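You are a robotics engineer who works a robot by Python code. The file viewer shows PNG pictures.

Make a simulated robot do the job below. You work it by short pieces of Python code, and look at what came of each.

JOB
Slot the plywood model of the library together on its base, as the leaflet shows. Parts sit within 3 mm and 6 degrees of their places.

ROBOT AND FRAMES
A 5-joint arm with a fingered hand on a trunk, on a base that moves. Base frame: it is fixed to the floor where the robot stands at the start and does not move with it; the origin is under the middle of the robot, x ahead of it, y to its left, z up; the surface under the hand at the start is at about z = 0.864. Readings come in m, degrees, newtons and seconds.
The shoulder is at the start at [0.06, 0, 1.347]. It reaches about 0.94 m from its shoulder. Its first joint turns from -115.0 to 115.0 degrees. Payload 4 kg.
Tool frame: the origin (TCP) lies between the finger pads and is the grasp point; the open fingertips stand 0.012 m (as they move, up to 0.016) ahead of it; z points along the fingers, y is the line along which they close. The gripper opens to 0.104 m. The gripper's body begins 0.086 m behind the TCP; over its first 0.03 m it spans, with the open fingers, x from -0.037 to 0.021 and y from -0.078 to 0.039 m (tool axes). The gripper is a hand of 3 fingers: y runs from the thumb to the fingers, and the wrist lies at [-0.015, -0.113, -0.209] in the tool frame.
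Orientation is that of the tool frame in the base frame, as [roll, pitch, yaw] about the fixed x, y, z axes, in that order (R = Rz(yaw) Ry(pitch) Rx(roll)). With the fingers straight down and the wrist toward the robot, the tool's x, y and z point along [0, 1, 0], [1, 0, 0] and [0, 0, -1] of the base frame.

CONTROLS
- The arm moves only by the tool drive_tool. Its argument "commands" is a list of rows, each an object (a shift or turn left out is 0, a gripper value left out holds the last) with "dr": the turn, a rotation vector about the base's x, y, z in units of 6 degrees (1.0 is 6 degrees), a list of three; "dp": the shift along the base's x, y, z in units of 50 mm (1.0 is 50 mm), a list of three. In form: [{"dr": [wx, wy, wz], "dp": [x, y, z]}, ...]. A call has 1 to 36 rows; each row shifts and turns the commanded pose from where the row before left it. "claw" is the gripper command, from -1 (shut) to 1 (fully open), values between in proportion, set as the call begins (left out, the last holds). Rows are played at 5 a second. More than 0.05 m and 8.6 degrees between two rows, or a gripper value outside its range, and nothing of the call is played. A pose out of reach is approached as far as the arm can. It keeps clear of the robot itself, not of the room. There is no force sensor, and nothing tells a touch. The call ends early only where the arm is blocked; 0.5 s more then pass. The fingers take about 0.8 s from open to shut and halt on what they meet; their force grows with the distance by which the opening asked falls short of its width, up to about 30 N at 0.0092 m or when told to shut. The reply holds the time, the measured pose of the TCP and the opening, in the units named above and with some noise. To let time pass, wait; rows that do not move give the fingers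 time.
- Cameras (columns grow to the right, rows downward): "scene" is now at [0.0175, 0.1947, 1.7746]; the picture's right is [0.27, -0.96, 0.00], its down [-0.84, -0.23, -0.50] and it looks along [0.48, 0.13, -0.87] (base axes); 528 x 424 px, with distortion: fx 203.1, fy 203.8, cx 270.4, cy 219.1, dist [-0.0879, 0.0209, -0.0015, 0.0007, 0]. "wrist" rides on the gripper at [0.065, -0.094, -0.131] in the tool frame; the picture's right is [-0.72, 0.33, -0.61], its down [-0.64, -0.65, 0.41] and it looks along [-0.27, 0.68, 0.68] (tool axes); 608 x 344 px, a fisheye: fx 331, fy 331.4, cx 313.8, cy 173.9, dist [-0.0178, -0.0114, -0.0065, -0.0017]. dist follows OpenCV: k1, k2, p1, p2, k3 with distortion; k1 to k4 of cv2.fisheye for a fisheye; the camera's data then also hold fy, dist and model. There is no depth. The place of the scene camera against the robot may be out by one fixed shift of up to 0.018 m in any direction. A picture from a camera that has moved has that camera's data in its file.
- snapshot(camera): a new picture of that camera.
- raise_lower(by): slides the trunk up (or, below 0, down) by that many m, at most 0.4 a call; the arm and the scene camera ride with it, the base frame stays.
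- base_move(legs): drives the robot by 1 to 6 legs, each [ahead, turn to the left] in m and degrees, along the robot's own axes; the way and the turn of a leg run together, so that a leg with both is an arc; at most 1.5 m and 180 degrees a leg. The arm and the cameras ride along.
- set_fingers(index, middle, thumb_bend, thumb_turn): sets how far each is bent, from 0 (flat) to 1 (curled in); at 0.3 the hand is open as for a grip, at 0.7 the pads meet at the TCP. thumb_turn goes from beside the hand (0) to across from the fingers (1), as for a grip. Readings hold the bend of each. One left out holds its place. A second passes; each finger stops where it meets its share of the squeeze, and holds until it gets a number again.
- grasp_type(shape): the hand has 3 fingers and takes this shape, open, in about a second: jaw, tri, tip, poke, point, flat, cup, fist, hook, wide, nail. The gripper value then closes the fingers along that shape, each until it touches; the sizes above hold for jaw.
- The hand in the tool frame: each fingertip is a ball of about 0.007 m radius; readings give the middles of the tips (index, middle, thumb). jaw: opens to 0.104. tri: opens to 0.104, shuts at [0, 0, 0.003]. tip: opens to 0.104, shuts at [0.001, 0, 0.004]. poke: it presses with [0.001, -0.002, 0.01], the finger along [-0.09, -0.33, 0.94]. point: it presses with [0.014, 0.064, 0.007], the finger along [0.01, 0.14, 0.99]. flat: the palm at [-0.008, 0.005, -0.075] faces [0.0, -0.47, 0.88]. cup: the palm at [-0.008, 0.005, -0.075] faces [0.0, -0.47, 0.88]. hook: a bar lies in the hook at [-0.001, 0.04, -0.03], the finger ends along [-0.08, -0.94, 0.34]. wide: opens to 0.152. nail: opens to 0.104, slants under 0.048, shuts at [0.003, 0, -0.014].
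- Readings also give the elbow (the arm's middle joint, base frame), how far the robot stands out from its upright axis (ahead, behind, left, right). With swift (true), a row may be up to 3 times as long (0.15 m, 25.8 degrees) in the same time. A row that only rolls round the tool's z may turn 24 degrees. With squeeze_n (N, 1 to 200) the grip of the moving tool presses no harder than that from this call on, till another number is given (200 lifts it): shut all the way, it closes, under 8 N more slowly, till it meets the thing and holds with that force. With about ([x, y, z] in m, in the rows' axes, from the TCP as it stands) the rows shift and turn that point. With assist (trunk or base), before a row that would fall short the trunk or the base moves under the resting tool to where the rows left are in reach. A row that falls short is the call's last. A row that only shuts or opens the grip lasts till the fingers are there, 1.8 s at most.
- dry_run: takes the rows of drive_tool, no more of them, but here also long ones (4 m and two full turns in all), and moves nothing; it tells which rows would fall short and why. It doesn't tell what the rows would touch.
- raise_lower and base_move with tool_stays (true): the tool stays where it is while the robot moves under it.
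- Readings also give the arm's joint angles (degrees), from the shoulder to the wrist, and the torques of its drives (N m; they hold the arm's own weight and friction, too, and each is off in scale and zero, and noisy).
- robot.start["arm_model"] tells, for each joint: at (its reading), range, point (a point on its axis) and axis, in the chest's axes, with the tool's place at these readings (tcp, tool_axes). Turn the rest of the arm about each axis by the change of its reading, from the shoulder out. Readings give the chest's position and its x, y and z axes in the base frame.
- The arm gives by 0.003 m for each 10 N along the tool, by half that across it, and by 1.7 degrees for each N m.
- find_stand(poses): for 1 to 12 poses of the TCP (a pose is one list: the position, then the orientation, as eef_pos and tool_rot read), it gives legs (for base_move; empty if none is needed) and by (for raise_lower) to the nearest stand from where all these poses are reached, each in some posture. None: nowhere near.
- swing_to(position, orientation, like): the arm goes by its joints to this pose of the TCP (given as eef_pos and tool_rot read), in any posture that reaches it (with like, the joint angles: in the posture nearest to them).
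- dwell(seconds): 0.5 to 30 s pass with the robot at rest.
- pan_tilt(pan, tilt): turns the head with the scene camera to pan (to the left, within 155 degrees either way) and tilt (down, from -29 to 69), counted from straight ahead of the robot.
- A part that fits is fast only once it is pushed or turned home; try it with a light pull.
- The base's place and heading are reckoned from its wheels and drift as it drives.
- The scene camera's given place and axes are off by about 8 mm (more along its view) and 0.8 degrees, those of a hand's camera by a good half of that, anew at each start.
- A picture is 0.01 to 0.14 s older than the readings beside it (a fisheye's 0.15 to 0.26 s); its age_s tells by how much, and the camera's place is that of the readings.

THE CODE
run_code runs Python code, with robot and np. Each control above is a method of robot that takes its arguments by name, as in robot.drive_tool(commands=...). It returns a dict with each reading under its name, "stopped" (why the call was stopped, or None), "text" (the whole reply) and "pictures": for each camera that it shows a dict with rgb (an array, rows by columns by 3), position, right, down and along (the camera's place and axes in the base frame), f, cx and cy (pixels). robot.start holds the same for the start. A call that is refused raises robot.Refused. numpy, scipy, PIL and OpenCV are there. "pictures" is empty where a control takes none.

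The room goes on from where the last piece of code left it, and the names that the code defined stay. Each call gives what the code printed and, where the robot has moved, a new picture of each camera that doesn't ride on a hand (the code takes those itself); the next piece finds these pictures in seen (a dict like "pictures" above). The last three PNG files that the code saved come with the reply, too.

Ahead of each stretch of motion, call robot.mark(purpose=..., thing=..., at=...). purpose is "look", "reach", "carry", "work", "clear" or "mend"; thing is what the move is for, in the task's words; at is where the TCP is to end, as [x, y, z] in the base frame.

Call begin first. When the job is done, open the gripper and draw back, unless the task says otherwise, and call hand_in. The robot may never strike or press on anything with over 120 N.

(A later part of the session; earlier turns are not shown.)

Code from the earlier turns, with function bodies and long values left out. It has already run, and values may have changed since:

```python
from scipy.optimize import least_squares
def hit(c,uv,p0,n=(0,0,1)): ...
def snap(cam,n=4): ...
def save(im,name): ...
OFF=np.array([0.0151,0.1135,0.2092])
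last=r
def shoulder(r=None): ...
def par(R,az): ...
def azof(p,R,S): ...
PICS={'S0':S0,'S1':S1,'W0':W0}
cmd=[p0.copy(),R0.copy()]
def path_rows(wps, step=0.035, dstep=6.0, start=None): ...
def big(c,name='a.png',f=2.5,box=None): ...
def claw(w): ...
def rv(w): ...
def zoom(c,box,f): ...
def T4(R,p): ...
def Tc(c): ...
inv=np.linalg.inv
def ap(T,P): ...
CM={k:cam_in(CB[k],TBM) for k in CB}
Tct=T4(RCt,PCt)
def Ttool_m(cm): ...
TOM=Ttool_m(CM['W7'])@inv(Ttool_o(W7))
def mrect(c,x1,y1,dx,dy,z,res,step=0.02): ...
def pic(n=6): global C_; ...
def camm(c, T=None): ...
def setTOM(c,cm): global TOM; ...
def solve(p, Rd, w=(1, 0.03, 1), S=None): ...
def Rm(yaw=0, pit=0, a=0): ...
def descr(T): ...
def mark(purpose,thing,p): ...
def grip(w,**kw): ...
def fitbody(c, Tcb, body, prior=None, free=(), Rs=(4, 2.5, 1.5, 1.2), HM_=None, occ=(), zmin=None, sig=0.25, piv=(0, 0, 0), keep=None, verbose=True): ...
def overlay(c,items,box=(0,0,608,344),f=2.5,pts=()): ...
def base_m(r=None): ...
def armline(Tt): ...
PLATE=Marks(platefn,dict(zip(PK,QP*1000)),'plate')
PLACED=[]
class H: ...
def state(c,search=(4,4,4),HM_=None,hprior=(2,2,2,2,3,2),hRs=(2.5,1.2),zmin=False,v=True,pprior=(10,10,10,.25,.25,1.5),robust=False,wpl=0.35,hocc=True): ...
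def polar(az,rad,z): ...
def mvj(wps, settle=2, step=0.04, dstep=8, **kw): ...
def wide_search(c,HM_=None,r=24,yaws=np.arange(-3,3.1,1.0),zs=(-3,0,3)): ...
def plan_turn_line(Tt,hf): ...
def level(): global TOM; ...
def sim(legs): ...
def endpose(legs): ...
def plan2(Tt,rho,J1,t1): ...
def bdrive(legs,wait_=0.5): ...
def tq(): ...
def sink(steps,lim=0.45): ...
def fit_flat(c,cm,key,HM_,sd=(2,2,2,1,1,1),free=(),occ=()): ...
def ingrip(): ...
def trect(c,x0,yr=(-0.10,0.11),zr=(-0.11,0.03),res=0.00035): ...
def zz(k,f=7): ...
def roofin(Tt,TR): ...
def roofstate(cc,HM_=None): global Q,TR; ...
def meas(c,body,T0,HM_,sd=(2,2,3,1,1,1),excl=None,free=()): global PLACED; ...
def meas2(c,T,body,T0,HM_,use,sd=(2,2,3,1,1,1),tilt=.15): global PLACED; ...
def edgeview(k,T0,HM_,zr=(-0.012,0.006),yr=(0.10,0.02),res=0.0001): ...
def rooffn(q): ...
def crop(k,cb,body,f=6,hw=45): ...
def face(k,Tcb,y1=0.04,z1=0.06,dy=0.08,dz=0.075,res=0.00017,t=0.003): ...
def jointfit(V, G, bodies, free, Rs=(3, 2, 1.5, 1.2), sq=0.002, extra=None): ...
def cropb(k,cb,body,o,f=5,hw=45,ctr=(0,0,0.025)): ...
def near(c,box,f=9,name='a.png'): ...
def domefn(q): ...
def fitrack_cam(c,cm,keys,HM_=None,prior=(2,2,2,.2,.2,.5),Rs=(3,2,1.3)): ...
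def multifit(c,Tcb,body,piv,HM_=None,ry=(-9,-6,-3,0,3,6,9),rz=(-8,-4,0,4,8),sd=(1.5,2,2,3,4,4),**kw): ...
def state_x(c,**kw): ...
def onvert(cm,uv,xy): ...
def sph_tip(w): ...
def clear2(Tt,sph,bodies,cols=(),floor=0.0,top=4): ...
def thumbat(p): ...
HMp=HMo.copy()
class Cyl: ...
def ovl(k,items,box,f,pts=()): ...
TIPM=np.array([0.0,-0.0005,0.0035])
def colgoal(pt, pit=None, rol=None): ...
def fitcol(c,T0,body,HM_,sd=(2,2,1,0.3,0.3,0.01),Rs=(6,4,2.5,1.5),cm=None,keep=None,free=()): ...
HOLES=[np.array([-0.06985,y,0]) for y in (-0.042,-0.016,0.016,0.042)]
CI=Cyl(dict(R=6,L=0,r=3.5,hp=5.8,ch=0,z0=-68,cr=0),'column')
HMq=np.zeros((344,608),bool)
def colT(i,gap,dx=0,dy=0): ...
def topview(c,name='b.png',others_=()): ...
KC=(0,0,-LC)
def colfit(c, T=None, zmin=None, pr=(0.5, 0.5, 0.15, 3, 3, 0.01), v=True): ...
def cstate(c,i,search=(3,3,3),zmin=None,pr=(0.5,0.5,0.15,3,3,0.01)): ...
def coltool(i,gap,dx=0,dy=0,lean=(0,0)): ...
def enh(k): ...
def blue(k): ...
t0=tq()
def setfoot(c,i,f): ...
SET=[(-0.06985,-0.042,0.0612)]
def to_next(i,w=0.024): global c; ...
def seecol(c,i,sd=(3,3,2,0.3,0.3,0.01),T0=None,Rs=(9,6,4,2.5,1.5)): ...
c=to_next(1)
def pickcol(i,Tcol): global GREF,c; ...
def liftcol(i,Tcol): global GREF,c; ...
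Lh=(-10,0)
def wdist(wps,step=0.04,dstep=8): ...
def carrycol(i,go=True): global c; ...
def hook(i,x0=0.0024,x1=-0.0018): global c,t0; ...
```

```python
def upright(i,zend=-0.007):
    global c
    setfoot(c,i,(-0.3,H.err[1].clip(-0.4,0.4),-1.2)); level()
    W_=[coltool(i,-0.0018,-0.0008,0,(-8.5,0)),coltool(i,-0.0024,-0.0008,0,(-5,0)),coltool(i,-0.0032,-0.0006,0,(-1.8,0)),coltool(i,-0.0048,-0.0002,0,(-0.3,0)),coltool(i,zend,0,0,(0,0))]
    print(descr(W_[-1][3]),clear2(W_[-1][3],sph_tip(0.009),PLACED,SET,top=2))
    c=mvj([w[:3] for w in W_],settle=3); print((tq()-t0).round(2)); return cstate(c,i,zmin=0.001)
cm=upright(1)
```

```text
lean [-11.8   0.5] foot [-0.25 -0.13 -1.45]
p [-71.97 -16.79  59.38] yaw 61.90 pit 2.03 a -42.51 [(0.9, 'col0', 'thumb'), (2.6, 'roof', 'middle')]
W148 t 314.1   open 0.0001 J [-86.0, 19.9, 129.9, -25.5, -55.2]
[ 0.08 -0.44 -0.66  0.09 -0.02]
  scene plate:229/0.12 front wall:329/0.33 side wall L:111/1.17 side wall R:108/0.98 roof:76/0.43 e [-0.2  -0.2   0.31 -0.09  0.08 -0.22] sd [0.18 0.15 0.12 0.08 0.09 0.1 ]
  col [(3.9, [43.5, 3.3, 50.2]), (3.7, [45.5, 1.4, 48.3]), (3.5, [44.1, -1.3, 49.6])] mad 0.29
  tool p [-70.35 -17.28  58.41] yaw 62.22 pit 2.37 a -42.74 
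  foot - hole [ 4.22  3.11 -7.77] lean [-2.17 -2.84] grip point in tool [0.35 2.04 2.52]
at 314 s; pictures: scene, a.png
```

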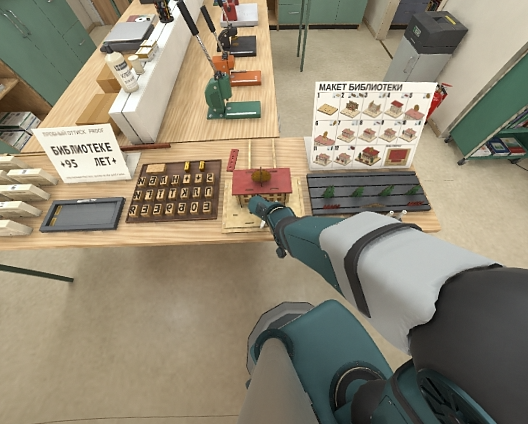

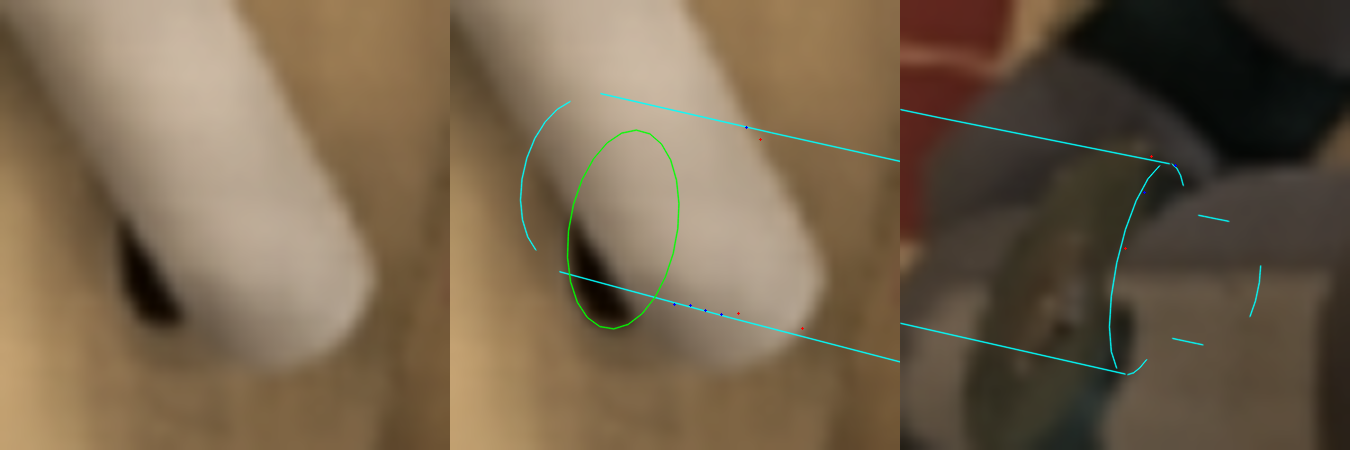

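```python
H.body=None; c=pic(); big(c,'a.png',2.2); s=snap('scene',4); save(zoom(s,(200,150,330,260),8),'b.png'); print(last['fingertips'],last['time'])
```

```text
[[0.0008, 0.0064, 0.0039], [-0.0086, -0.0038, -0.0525], [-0.0007, -0.0042, 0.0024]] 314.1
at 314 s; pictures: a.png, b.png
```

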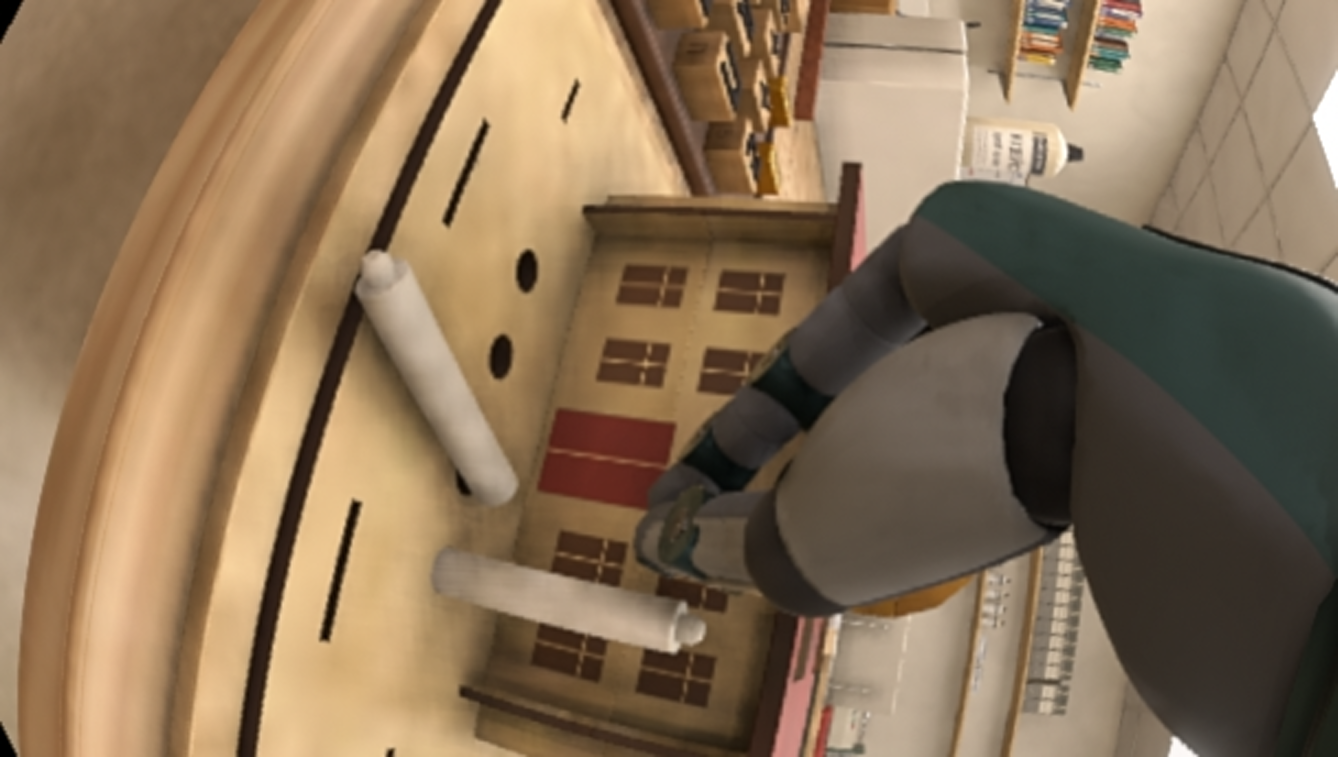

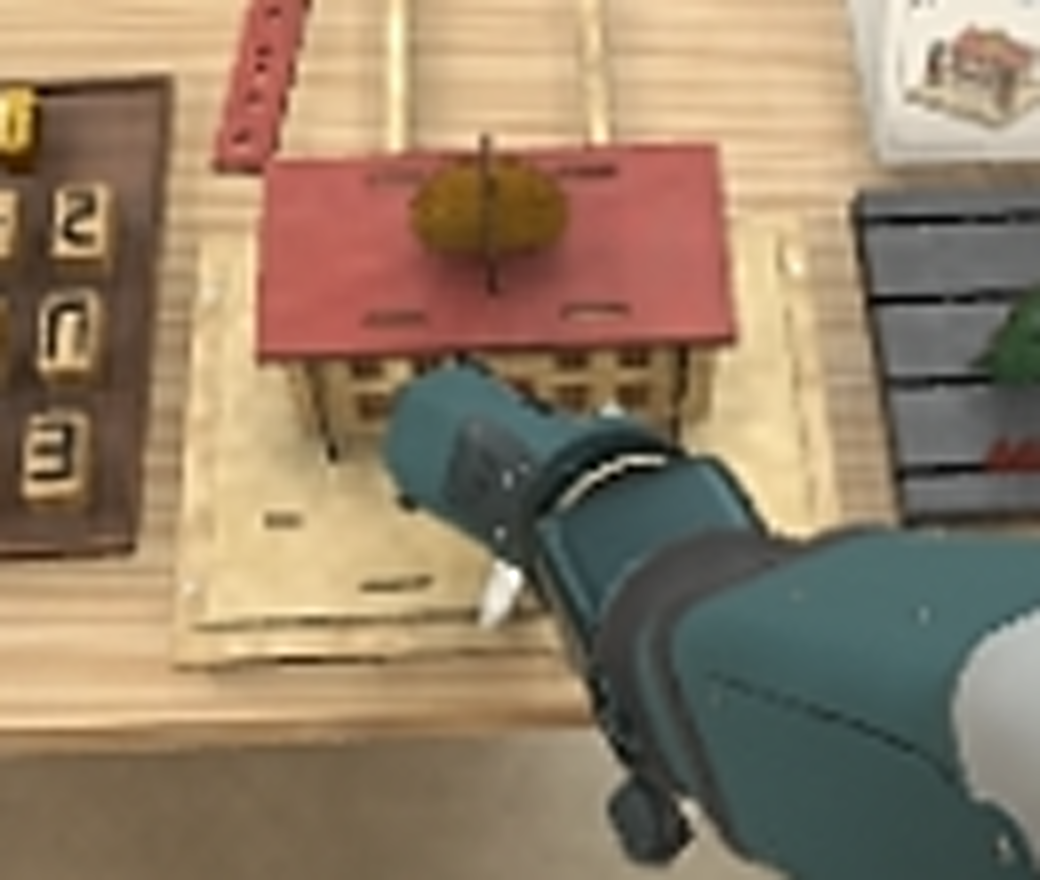

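```python
cm=state(c,search=(2,2,2),HM_=HMp,wpl=0.25)
pf=hit(cm,np.array([492,482])/2.2,0.006)[0]; ps=hit(cm,np.array([385,282])/2.2,0.006)[0]; print(pf,ps,np.linalg.norm(pf-ps))
def lyingT(ps,pf):
    z=(ps-pf)/np.linalg.norm(ps-pf); x=np.array([0,0,1.]); y=np.cross(z,x); return T4(np.c_[np.cross(y,z),y,z],ps)
CL=Cyl(dict(CI.q),'lying column'); CL.piv=(0,0,-0.035)
TL=lyingT(ps,pf)
for Rs in ((6,4,2.5),(2,1.3)):
    Tb,o,cov=fitbody(c,inv(TL)@Tc(cm),CL,prior=(0.2,3,3,4,0.2,0.01),Rs=Rs,HM_=HMp,piv=CL.piv); TL=Tc(cm)@inv(Tb)
f=-TL[:3,2]; print('shoulder',TL[:3,3].round(4),'foot',ap(TL,KC).round(4),'foot azimuth %.1f'%np.degrees(np.arctan2(f[1],f[0])))
save(ovl(c['name'],[(CL,Tb,(0,255,0))],(140,100,260,240),7,[o]),'a.png')
save(mrect(cm,-0.03,0.07,0.15,0.14,0.0,0.0002),'b.png')
azf=np.degrees(np.arctan2(f[1],f[0])); gp=ap(TL,[0,0,-0.007])+[0,0,0.0013]
for a in (45,48,52):
    R=Rm(azf-90,0,a); Tt=T4(R,gp-R@TIPM); w,d=armline(Tt); az=np.degrees(np.arctan2(d[1],d[0])); print(a,'az %.1f'%az,w.round(3),np.round(par(R,az),1),(R.T@f).round(2),clear2(Tt,sph_tip(0.024),PLACED,SET,top=3))
    for rho in (0.5,0.56,0.62): print('   ',rho,(w-rho*d).round(3))
```

```text
scene plate:233/0.13 front wall:360/0.34 side wall L:111/1.16 side wall R:108/0.95 roof:75/0.42 e [-0.   -0.01  0.   -0.01  0.   -0.01] sd [0.18 0.14 0.12 0.08 0.09 0.1 ]
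  tool p [-70.35 -17.29  58.41] yaw 62.23 pit 2.38 a -42.74  vis-read [ 0. -0. -0.]
[-0.0669 -0.0172  0.006 ] [-0.1278  0.0087  0.006 ] 0.0662265842636834
  fit lying column n 132 mad 0.27 e [-0.25  0.17  0.98  0.42 -0.01 -0.  ] sd [0.18 0.16 0.22 0.18 0.16 0.01] 
  fit lying column n 124 mad 0.21 e [-0.38  0.32 -0.46 -0.07 -0.08  0.  ] sd [0.16 0.14 0.18 0.13 0.14 0.01] 
shoulder [-0.1282  0.0092  0.0053] foot [-0.0633 -0.018   0.0054] foot azimuth -22.7
45 az -69.5 [-0.227  0.173] [18.6 59. ] [0.71 0.   0.71] [(-0.5, 'floor', 'thumb'), (52.7, 'col0', 'index'), (70.4, 'front wall', 'thumb')]
    0.5 [-0.402  0.641]
    0.56 [-0.423  0.697]
    0.62 [-0.444  0.754]
48 az -68.1 [-0.233  0.176] [20.7 61.5] [0.67 0.   0.74] [(-0.5, 'floor', 'thumb'), (52.7, 'col0', 'index'), (70.4, 'front wall', 'thumb')]
    0.5 [-0.42   0.639]
    0.56 [-0.442  0.695]
    0.62 [-0.465  0.751]
52 az -66.4 [-0.241  0.179] [23.5 64.8] [0.62 0.   0.79] [(-0.6, 'floor', 'thumb'), (52.7, 'col0', 'index'), (70.4, 'front wall', 'thumb')]
    0.5 [-0.442  0.637]
    0.56 [-0.466  0.692]
    0.62 [-0.49   0.747]
at 314 s; pictures: a.png, b.png
```

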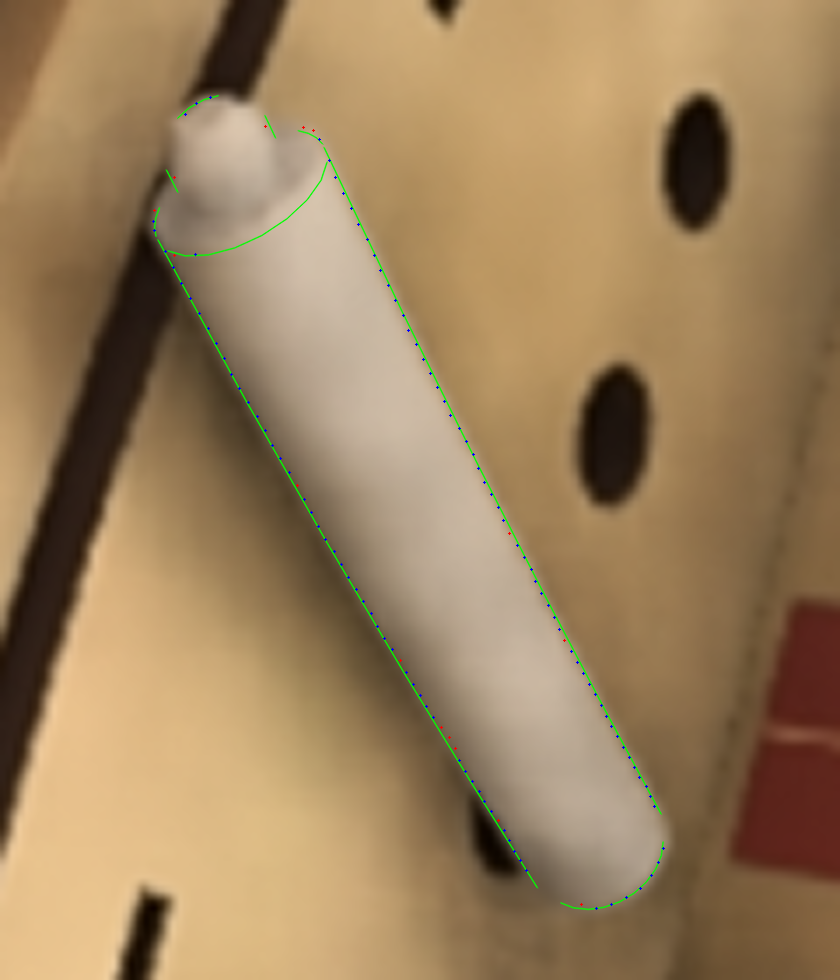

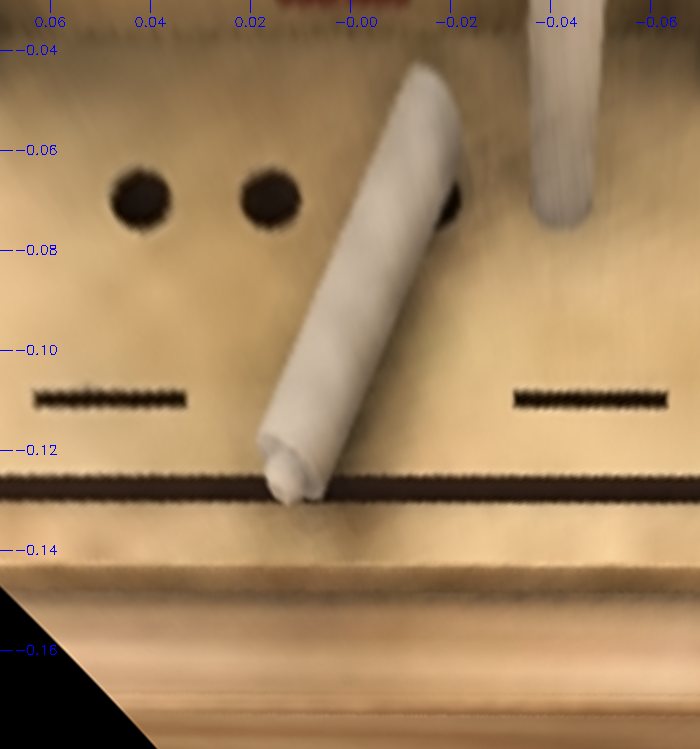

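```python
level(); RL=Rm(azf-90,0,50); TtL=T4(RL,gp-RL@TIPM); w,d=armline(TtL); azL=np.degrees(np.arctan2(d[1],d[0])); pitL,rolL=par(RL,azL)
S_=w-0.625*d; x,y,h0=base_m()
sol=least_squares(lambda v:(lambda e:e[:2]+0.06*np.array([np.cos(np.radians(e[2])),np.sin(np.radians(e[2]))])-S_)(endpose([[0,v[0]],[v[1],0]])),[-30,-0.9]).x; L=[[0,sol[0]],[sol[1],0]]; print(np.round(L,3),azL,pitL,rolL); sim(L)
p=ap(TOM,cmd[0]); pit,rol=par(cmd[1],azof(cmd[0],cmd[1],shoulder())); mark('mend','column 2',TtL[:3,3])
wps=[(p+[-0.014,0.006,0.022],pit,rol,0.014),((-0.105,-0.03,0.125),17,-45,0.04),(polar(5,0.5,0.14),10,-10,0.048),(polar(-20,0.56,0.13),14,35,0.048),(polar(azL-sol[0]+0,0.68,0.10),pitL,rolL,0.048)]
print(wdist(wps),wps[-1][0])
```

```text
[[  0.   -33.25]
 [ -0.96   0.  ]] -67.21457109654348 22.111654473145826 63.20612246504494
  end -0.471 0.813 -98.0 leg distance min 0.656 end 1.449 xmin -0.605
[0.357 0.352 0.347 0.344 0.348 0.352 0.357 0.363 0.369 0.376 0.374 0.374 0.374 0.376 0.378 0.382 0.387 0.393 0.4   0.411 0.424 0.44  0.458 0.479] [-0.015  -0.5723  0.1   ]
at 314 s; pictures: none, as the robot has not moved
```

```python
wps=[(p+[-0.014,0.006,0.022],pit,rol,0.014),((-0.105,-0.03,0.125),17,-45,0.04),(polar(2,0.49,0.14),12,0,0.048),(polar(-25,0.56,0.14),pitL*0.9,rolL*0.85,0.048)]
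print(wdist(wps,dstep=8))
c=mvj(wps,settle=0,claw=claw(0.028),squeeze_n=200)
c=bdrive(L)
print(descr(Ttool_m(camm(c)))); big(c,'a.png',2)
```

```text
[0.357 0.352 0.347 0.344 0.344 0.345 0.346 0.347 0.349 0.351 0.354 0.356 0.353 0.351 0.35  0.35  0.352 0.354 0.357 0.362 0.367 0.374]
W150 t 319.6   open 0.0256 J [-35.9, 12.3, 127.4, -16.7, 53.4]
W151 t 326.8   base [ -0.6045  -0.1383 -64.7346] -> [ -0.4724   0.8327 -98.4052]
p [-190.5   293.24  141.2 ] yaw -102.60 pit 3.97 a 42.35
at 327 s; pictures: scene, a.png
```

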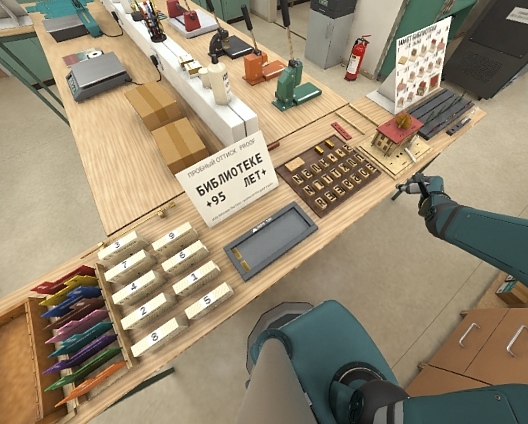

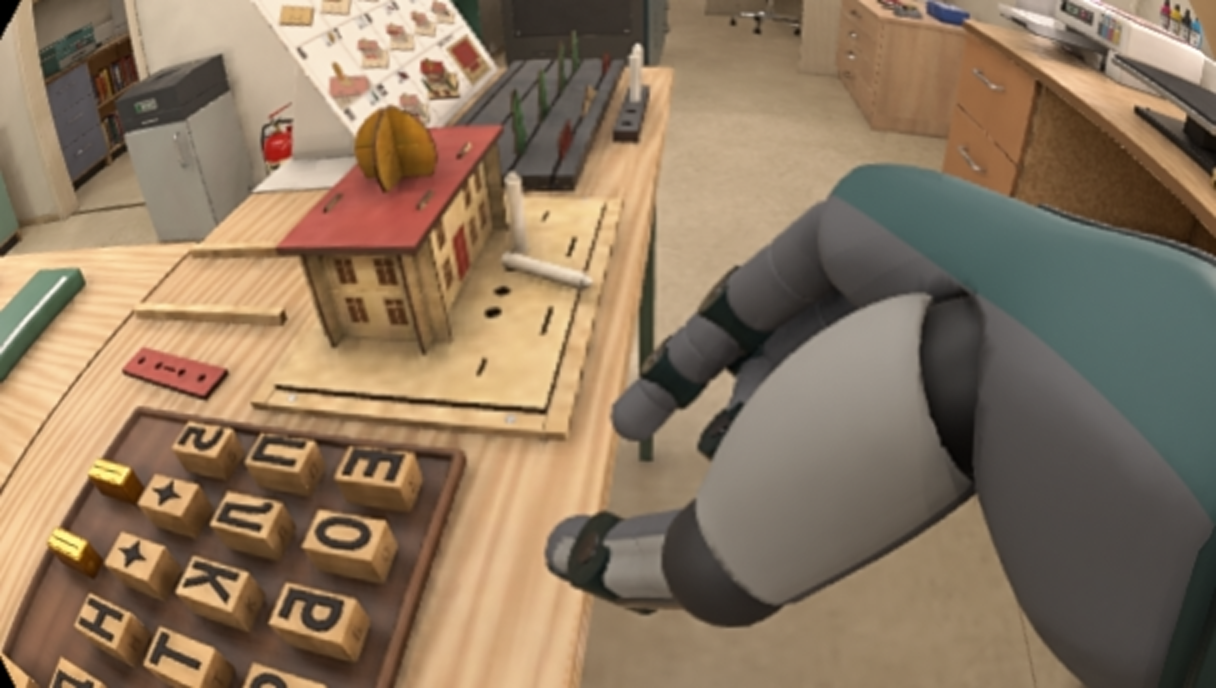

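```python
wide_search(c,HMp,r=30,yaws=np.arange(-3,3.1,1.0)); cm=state(c,search=(3,3,3),HM_=HMp,wpl=0.4); level()
save(overlay(c,[(PLATE,Tc(cm),(0,255,0)),(CL,inv(TL)@Tc(cm),(0,255,255))]+[(b,inv(Tp)@Tc(cm),(255,0,255)) for b,Tp in PLACED[4:]],(120,40,330,220),5),'b.png')
(po,pit,rol),e=solve(TtL[:3,3],RL,(1,0.1,1)); print(pit,rol,e)
wps=[(TtL[:3,3]+[-0.02,0.08,0.075],pit,rol,0.048),(TtL[:3,3]+[-0.003,0.008,0.036],pit,rol,0.032),(TtL[:3,3]+[0,0,0.026],pit,rol,0.014)]; D=wdist(wps); print(D)
if D.max()<0.675:
    c=mvj(wps,settle=4)
    cm=state(c,search=(5,5,5),HM_=HMp,wpl=0.3)
    for Rs in ((5,3,2),(2,1.3)):
        Tb,o,cov=fitbody(c,inv(TL)@Tc(cm),CL,prior=(0.3,2,2,3,0.2,0.01),Rs=Rs,HM_=HMp,piv=CL.piv); TL=Tc(cm)@inv(Tb)
    f=-TL[:3,2]; print('shoulder',TL[:3,3].round(4),'foot azimuth %.1f'%np.degrees(np.arctan2(f[1],f[0])))
    save(ovl(c['name'],[(CL,Tb,(0,255,0)),(PLATE,Tc(cm),(0,255,255))],(120,130,380,330),5,[o]),'a.png')
```

```text
wide 300 405 1.0 [0. 9. 0.]
  base [ -0.4724   0.8327 -98.4052] -> [ -0.4692   0.83   -98.7392]
  scene plate:123/0.20 front wall:158/0.17 back wall:28/0.29 side wall L:124/0.33 side wall R:28/0.23 roof:186/0.18 dome A:23/0.58 dome B:44/0.63 e [ 0.95 -2.98 -1.12  0.04  0.11 -0.01] sd [0.2  0.46 0.33 0.1  0.12 0.09]
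  tool p [-190.54  288.79  139.53] yaw -102.95 pit 4.06 a 42.72  vis-read [-0.3  0.  -0.4]
21.323611037245755 62.272883736387605 [-0.0267 -1.1212  0.0081]
[0.411 0.448 0.485 0.523 0.561 0.585 0.609 0.634 0.643]
W152 t 330.0   open 0.0256 J [-31.1, 63.5, 58.1, 0.3, 62.3]
  scene plate:142/0.19 front wall:482/0.22 back wall:8/0.31 side wall L:7/0.88 side wall R:46/0.39 roof:397/0.29 dome A:150/0.68 dome B:108/0.85 e [-0.31 -0.12 -0.11 -0.19  0.16 -0.05] sd [0.04 0.09 0.11 0.05 0.05 0.04]
  tool p [-122.99    5.03   35.84] yaw -112.59 pit -0.33 a 48.87 vis-aim [ 1.42 -1.99  0.96] [ 0.32 -0.12  0.12] vis-read [ 0.2 -1.1  1.8]
  fit lying column n 59 mad 0.36 e [-0.21 -1.08  0.28  0.07  0.03  0.  ] sd [0.29 0.22 0.29 0.41 0.2  0.01] 
  fit lying column n 59 mad 0.34 e [-0.29 -0.14 -0.23 -0.07  0.04 -0.  ] sd [0.29 0.2  0.27 0.34 0.2  0.01] 
shoulder [-0.1287  0.008   0.0049] foot azimuth -22.7
at 330 s; pictures: scene, b.png, a.png
```

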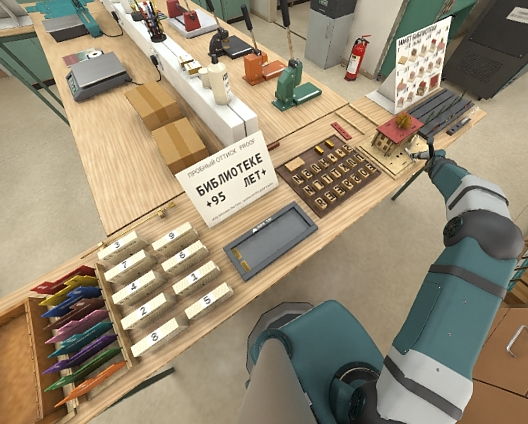

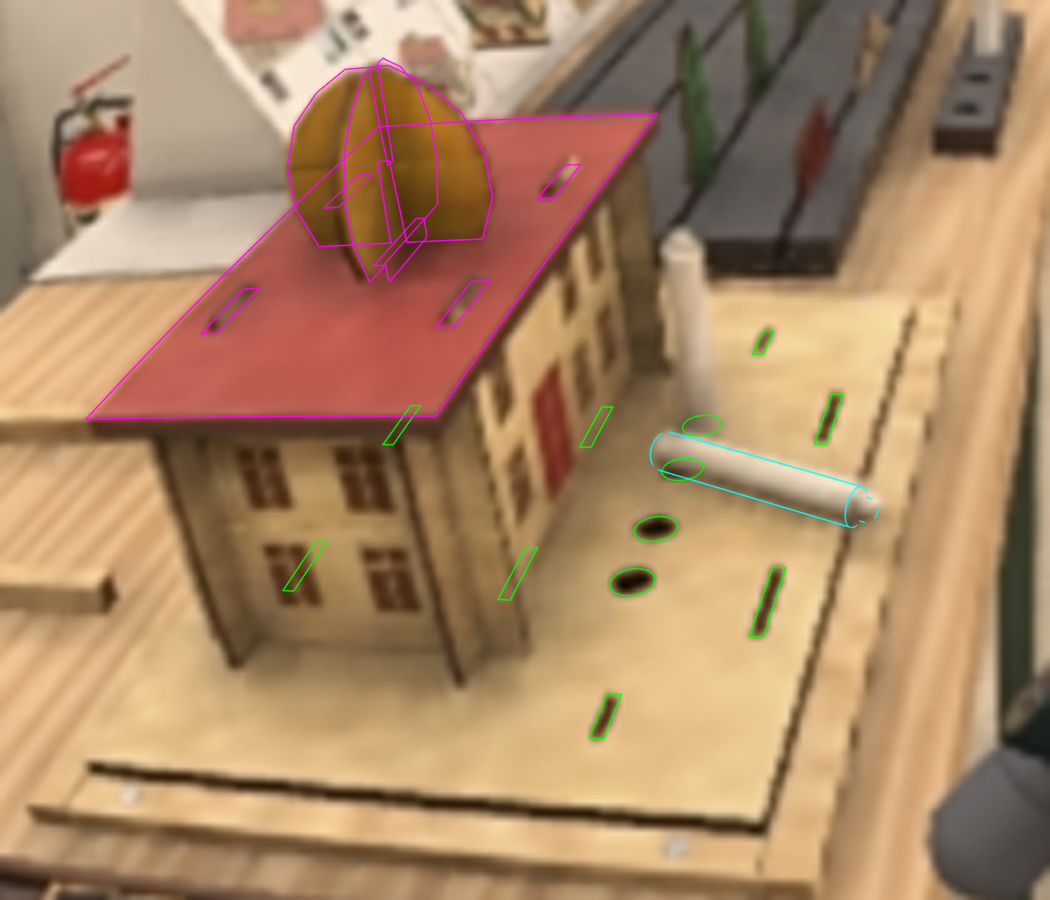

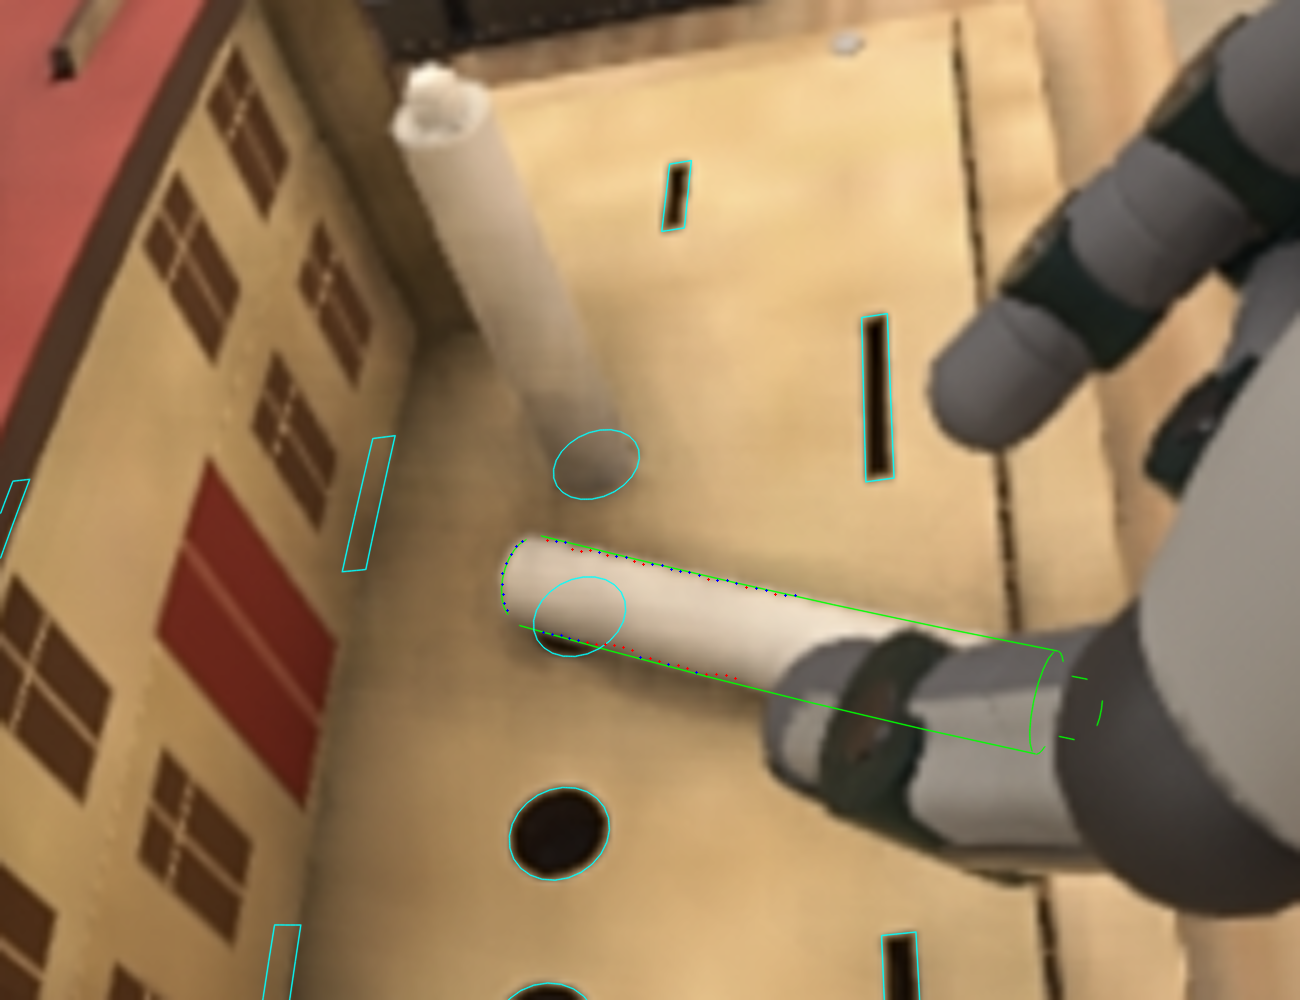

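```python
level(); azf=-22.7; fdir=np.array([np.cos(np.radians(azf)),np.sin(np.radians(azf)),0]); TL=lyingT(np.array([-0.1285,0.0086,0.006]),np.array([-0.1285,0.0086,0.006])+fdir)
gp=TL[:3,3]+fdir*0.0068+[0,0,0.0005]
(po,pit,rol),e=solve(gp-RL@TIPM,RL,(1,0.1,1)); pg=colgoal(gp,pit,rol)
c=mvj([(pg+[0,0,0.008],pit,rol,0.011),(pg,pit,rol,0.008)],settle=3)
cm=state(c,search=(3,3,3),HM_=HMp,wpl=0.3); Tt=Ttool_m(cm); tp=ap(Tt,np.array(last['fingertips'])[[0,2]]); print('tips',(tp*1e3).round(1).tolist(),'mid-goal',((tp.mean(0)-gp)*1e3).round(1),tq())
save(ovl(c['name'],[(CL,inv(TL)@Tc(cm),(0,255,0)),(PLATE,Tc(cm),(0,255,255))],(160,150,390,320),5.5),'a.png')
```

```text
W153 t 331.7   open 0.0261 J [-31.0, 65.6, 58.9, -3.0, 62.5]
  scene plate:194/0.23 front wall:599/0.21 side wall L:72/1.31 side wall R:59/0.47 roof:407/0.23 dome A:38/0.97 dome B:104/0.96 e [-0.87 -0.07  0.34 -0.11  0.06 -0.07] sd [0.03 0.07 0.09 0.04 0.06 0.03]
  tool p [-124.04    8.16    9.97] yaw -112.75 pit -0.09 a 49.38 vis-aim [0.81 1.63 1.17] [-0.09 -0.47 -0.05] vis-read [ 0.8 -0.1 -1.4]
tips [[-129.5, -11.9, 7.2], [-112.6, 27.1, 8.4]] mid-goal [1.2 1.6 1.3] [ -0.24 -19.45  -5.57  -0.39  -0.15]
at 332 s; pictures: scene, a.png
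```

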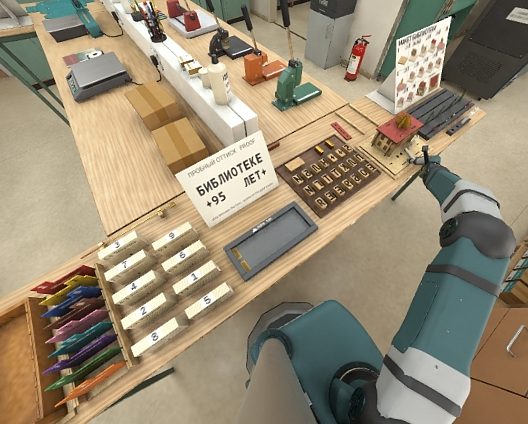

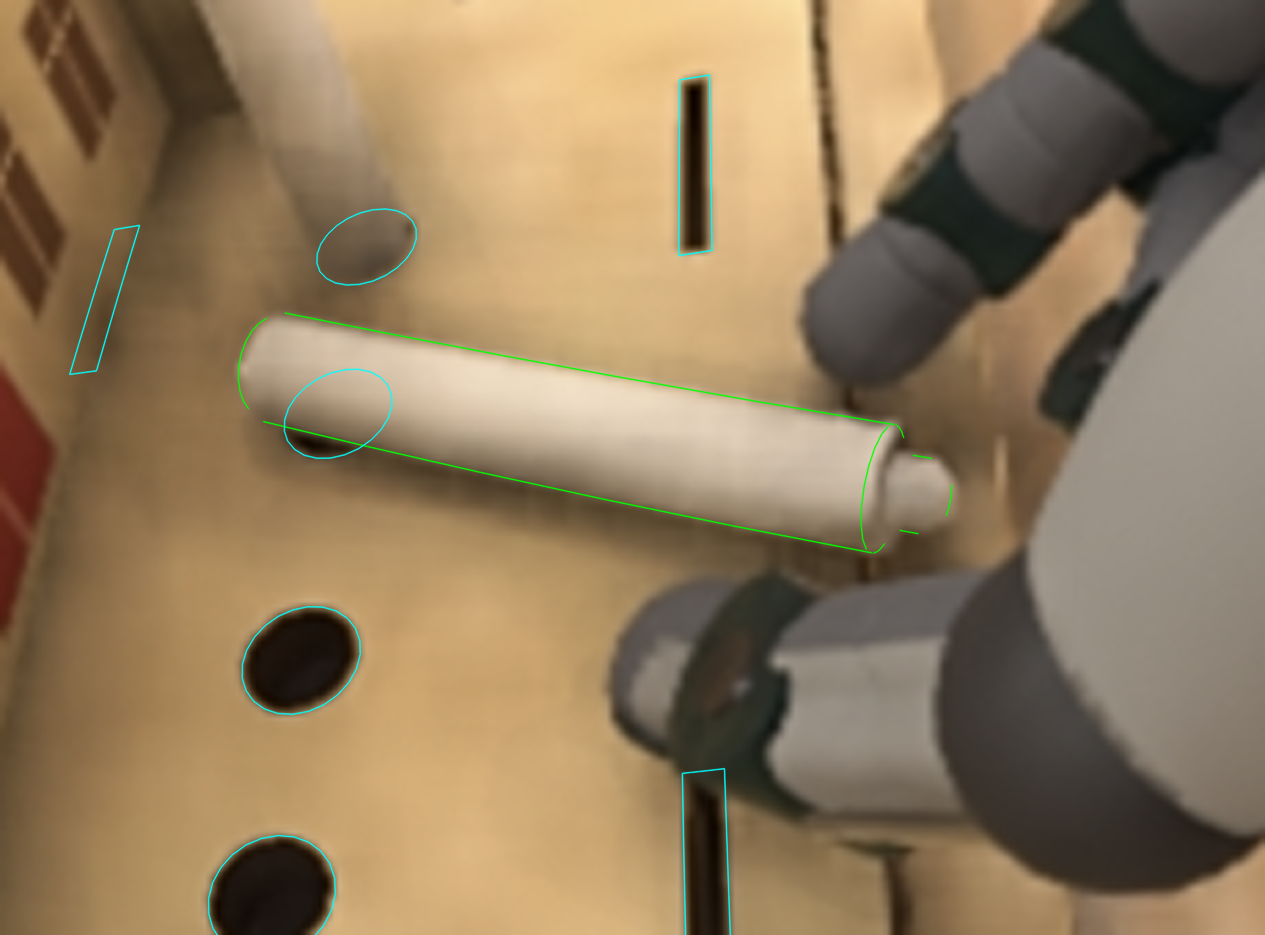

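```python
level(); c=grip(None,n=4,squeeze_n=11); cg=c
p=ap(TOM,cmd[0]); pit,rol=par(cmd[1],azof(cmd[0],cmd[1],shoulder()))
c=mvj([(p+[0,0,0.008],pit,rol,0.004),(p+[-0.004,0.002,0.022],pit,rol,0.014)],settle=3); print(last['fingertips'])
# the held column, in the same in-hand convention as before
Tg=Ttool_m(CM['W153']); Rref=(Tct@inv(H.Tcb))[:3,:3]; z=Tg[:3,:3].T@TL[:3,2]; Rr=rv(np.cross(Rref[:,2],z))@Rref
Tb=inv(T4(Rr,ap(inv(Tg),TL[:3,3])+[0,0.0015,0]))@Tct
for Rs in ((7,4,2,1.3),(2,1.3)): Tb,o,cov=fitbody(c,Tb,CI,prior=(1.2,1.2,0.7,3,3,0.01),Rs=Rs,HM_=HMq,piv=CI.piv)
H.body=CI; H.Tcb=Tb; H.Ttp=Tct@inv(Tb); GREF=ap(H.Ttp,CI.piv); print('grip',(GREF*1e3).round(2),'foot in tool',(ap(H.Ttp,KC)*1e3).round(2),'tips in column',(ap(inv(H.Ttp),np.array(last['fingertips'])[[0,2]])*1e3).round(1).tolist())
save(ovl(c['name'],[(CI,Tb,(0,255,0))],(180,190,350,280),7.5,[o]),'a.png')
```

```text
W154 t 333.2  open 0.0001 [[0.0007, 0.0047, 0.0042], [-0.0093, -0.0041, -0.0494], [0.0008, -0.0141, 0.0042]] [0.66, 0.95, 0.67, 1.0] tq [-1.39, -19.01, -4.79, -0.21, -0.17]
W155 t 334.7   open 0.001 J [-30.8, 62.5, 61.0, -2.1, 62.4]
[[0.0008, 0.0081, 0.0057], [-0.0091, -0.0026, -0.0579], [0.0014, -0.0125, 0.0029]]
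  fit column n 33 mad 0.35 e [ 0.27 -0.15  0.07  2.96 -2.    0.  ] sd [0.95 0.56 0.59 1.03 1.48 0.01] 
  fit column n 31 mad 0.47 e [ 0.08 -0.15  0.01  0.04 -0.08  0.  ] sd [0.93 0.56 0.55 1.01 1.43 0.01] 
grip [-2.26  3.02  4.1 ] foot in tool [41.16  6.43 51.41] tips in column [[4.0, 3.0, -9.5], [-15.7, -2.9, -6.8]]
at 335 s; pictures: scene, a.png
```

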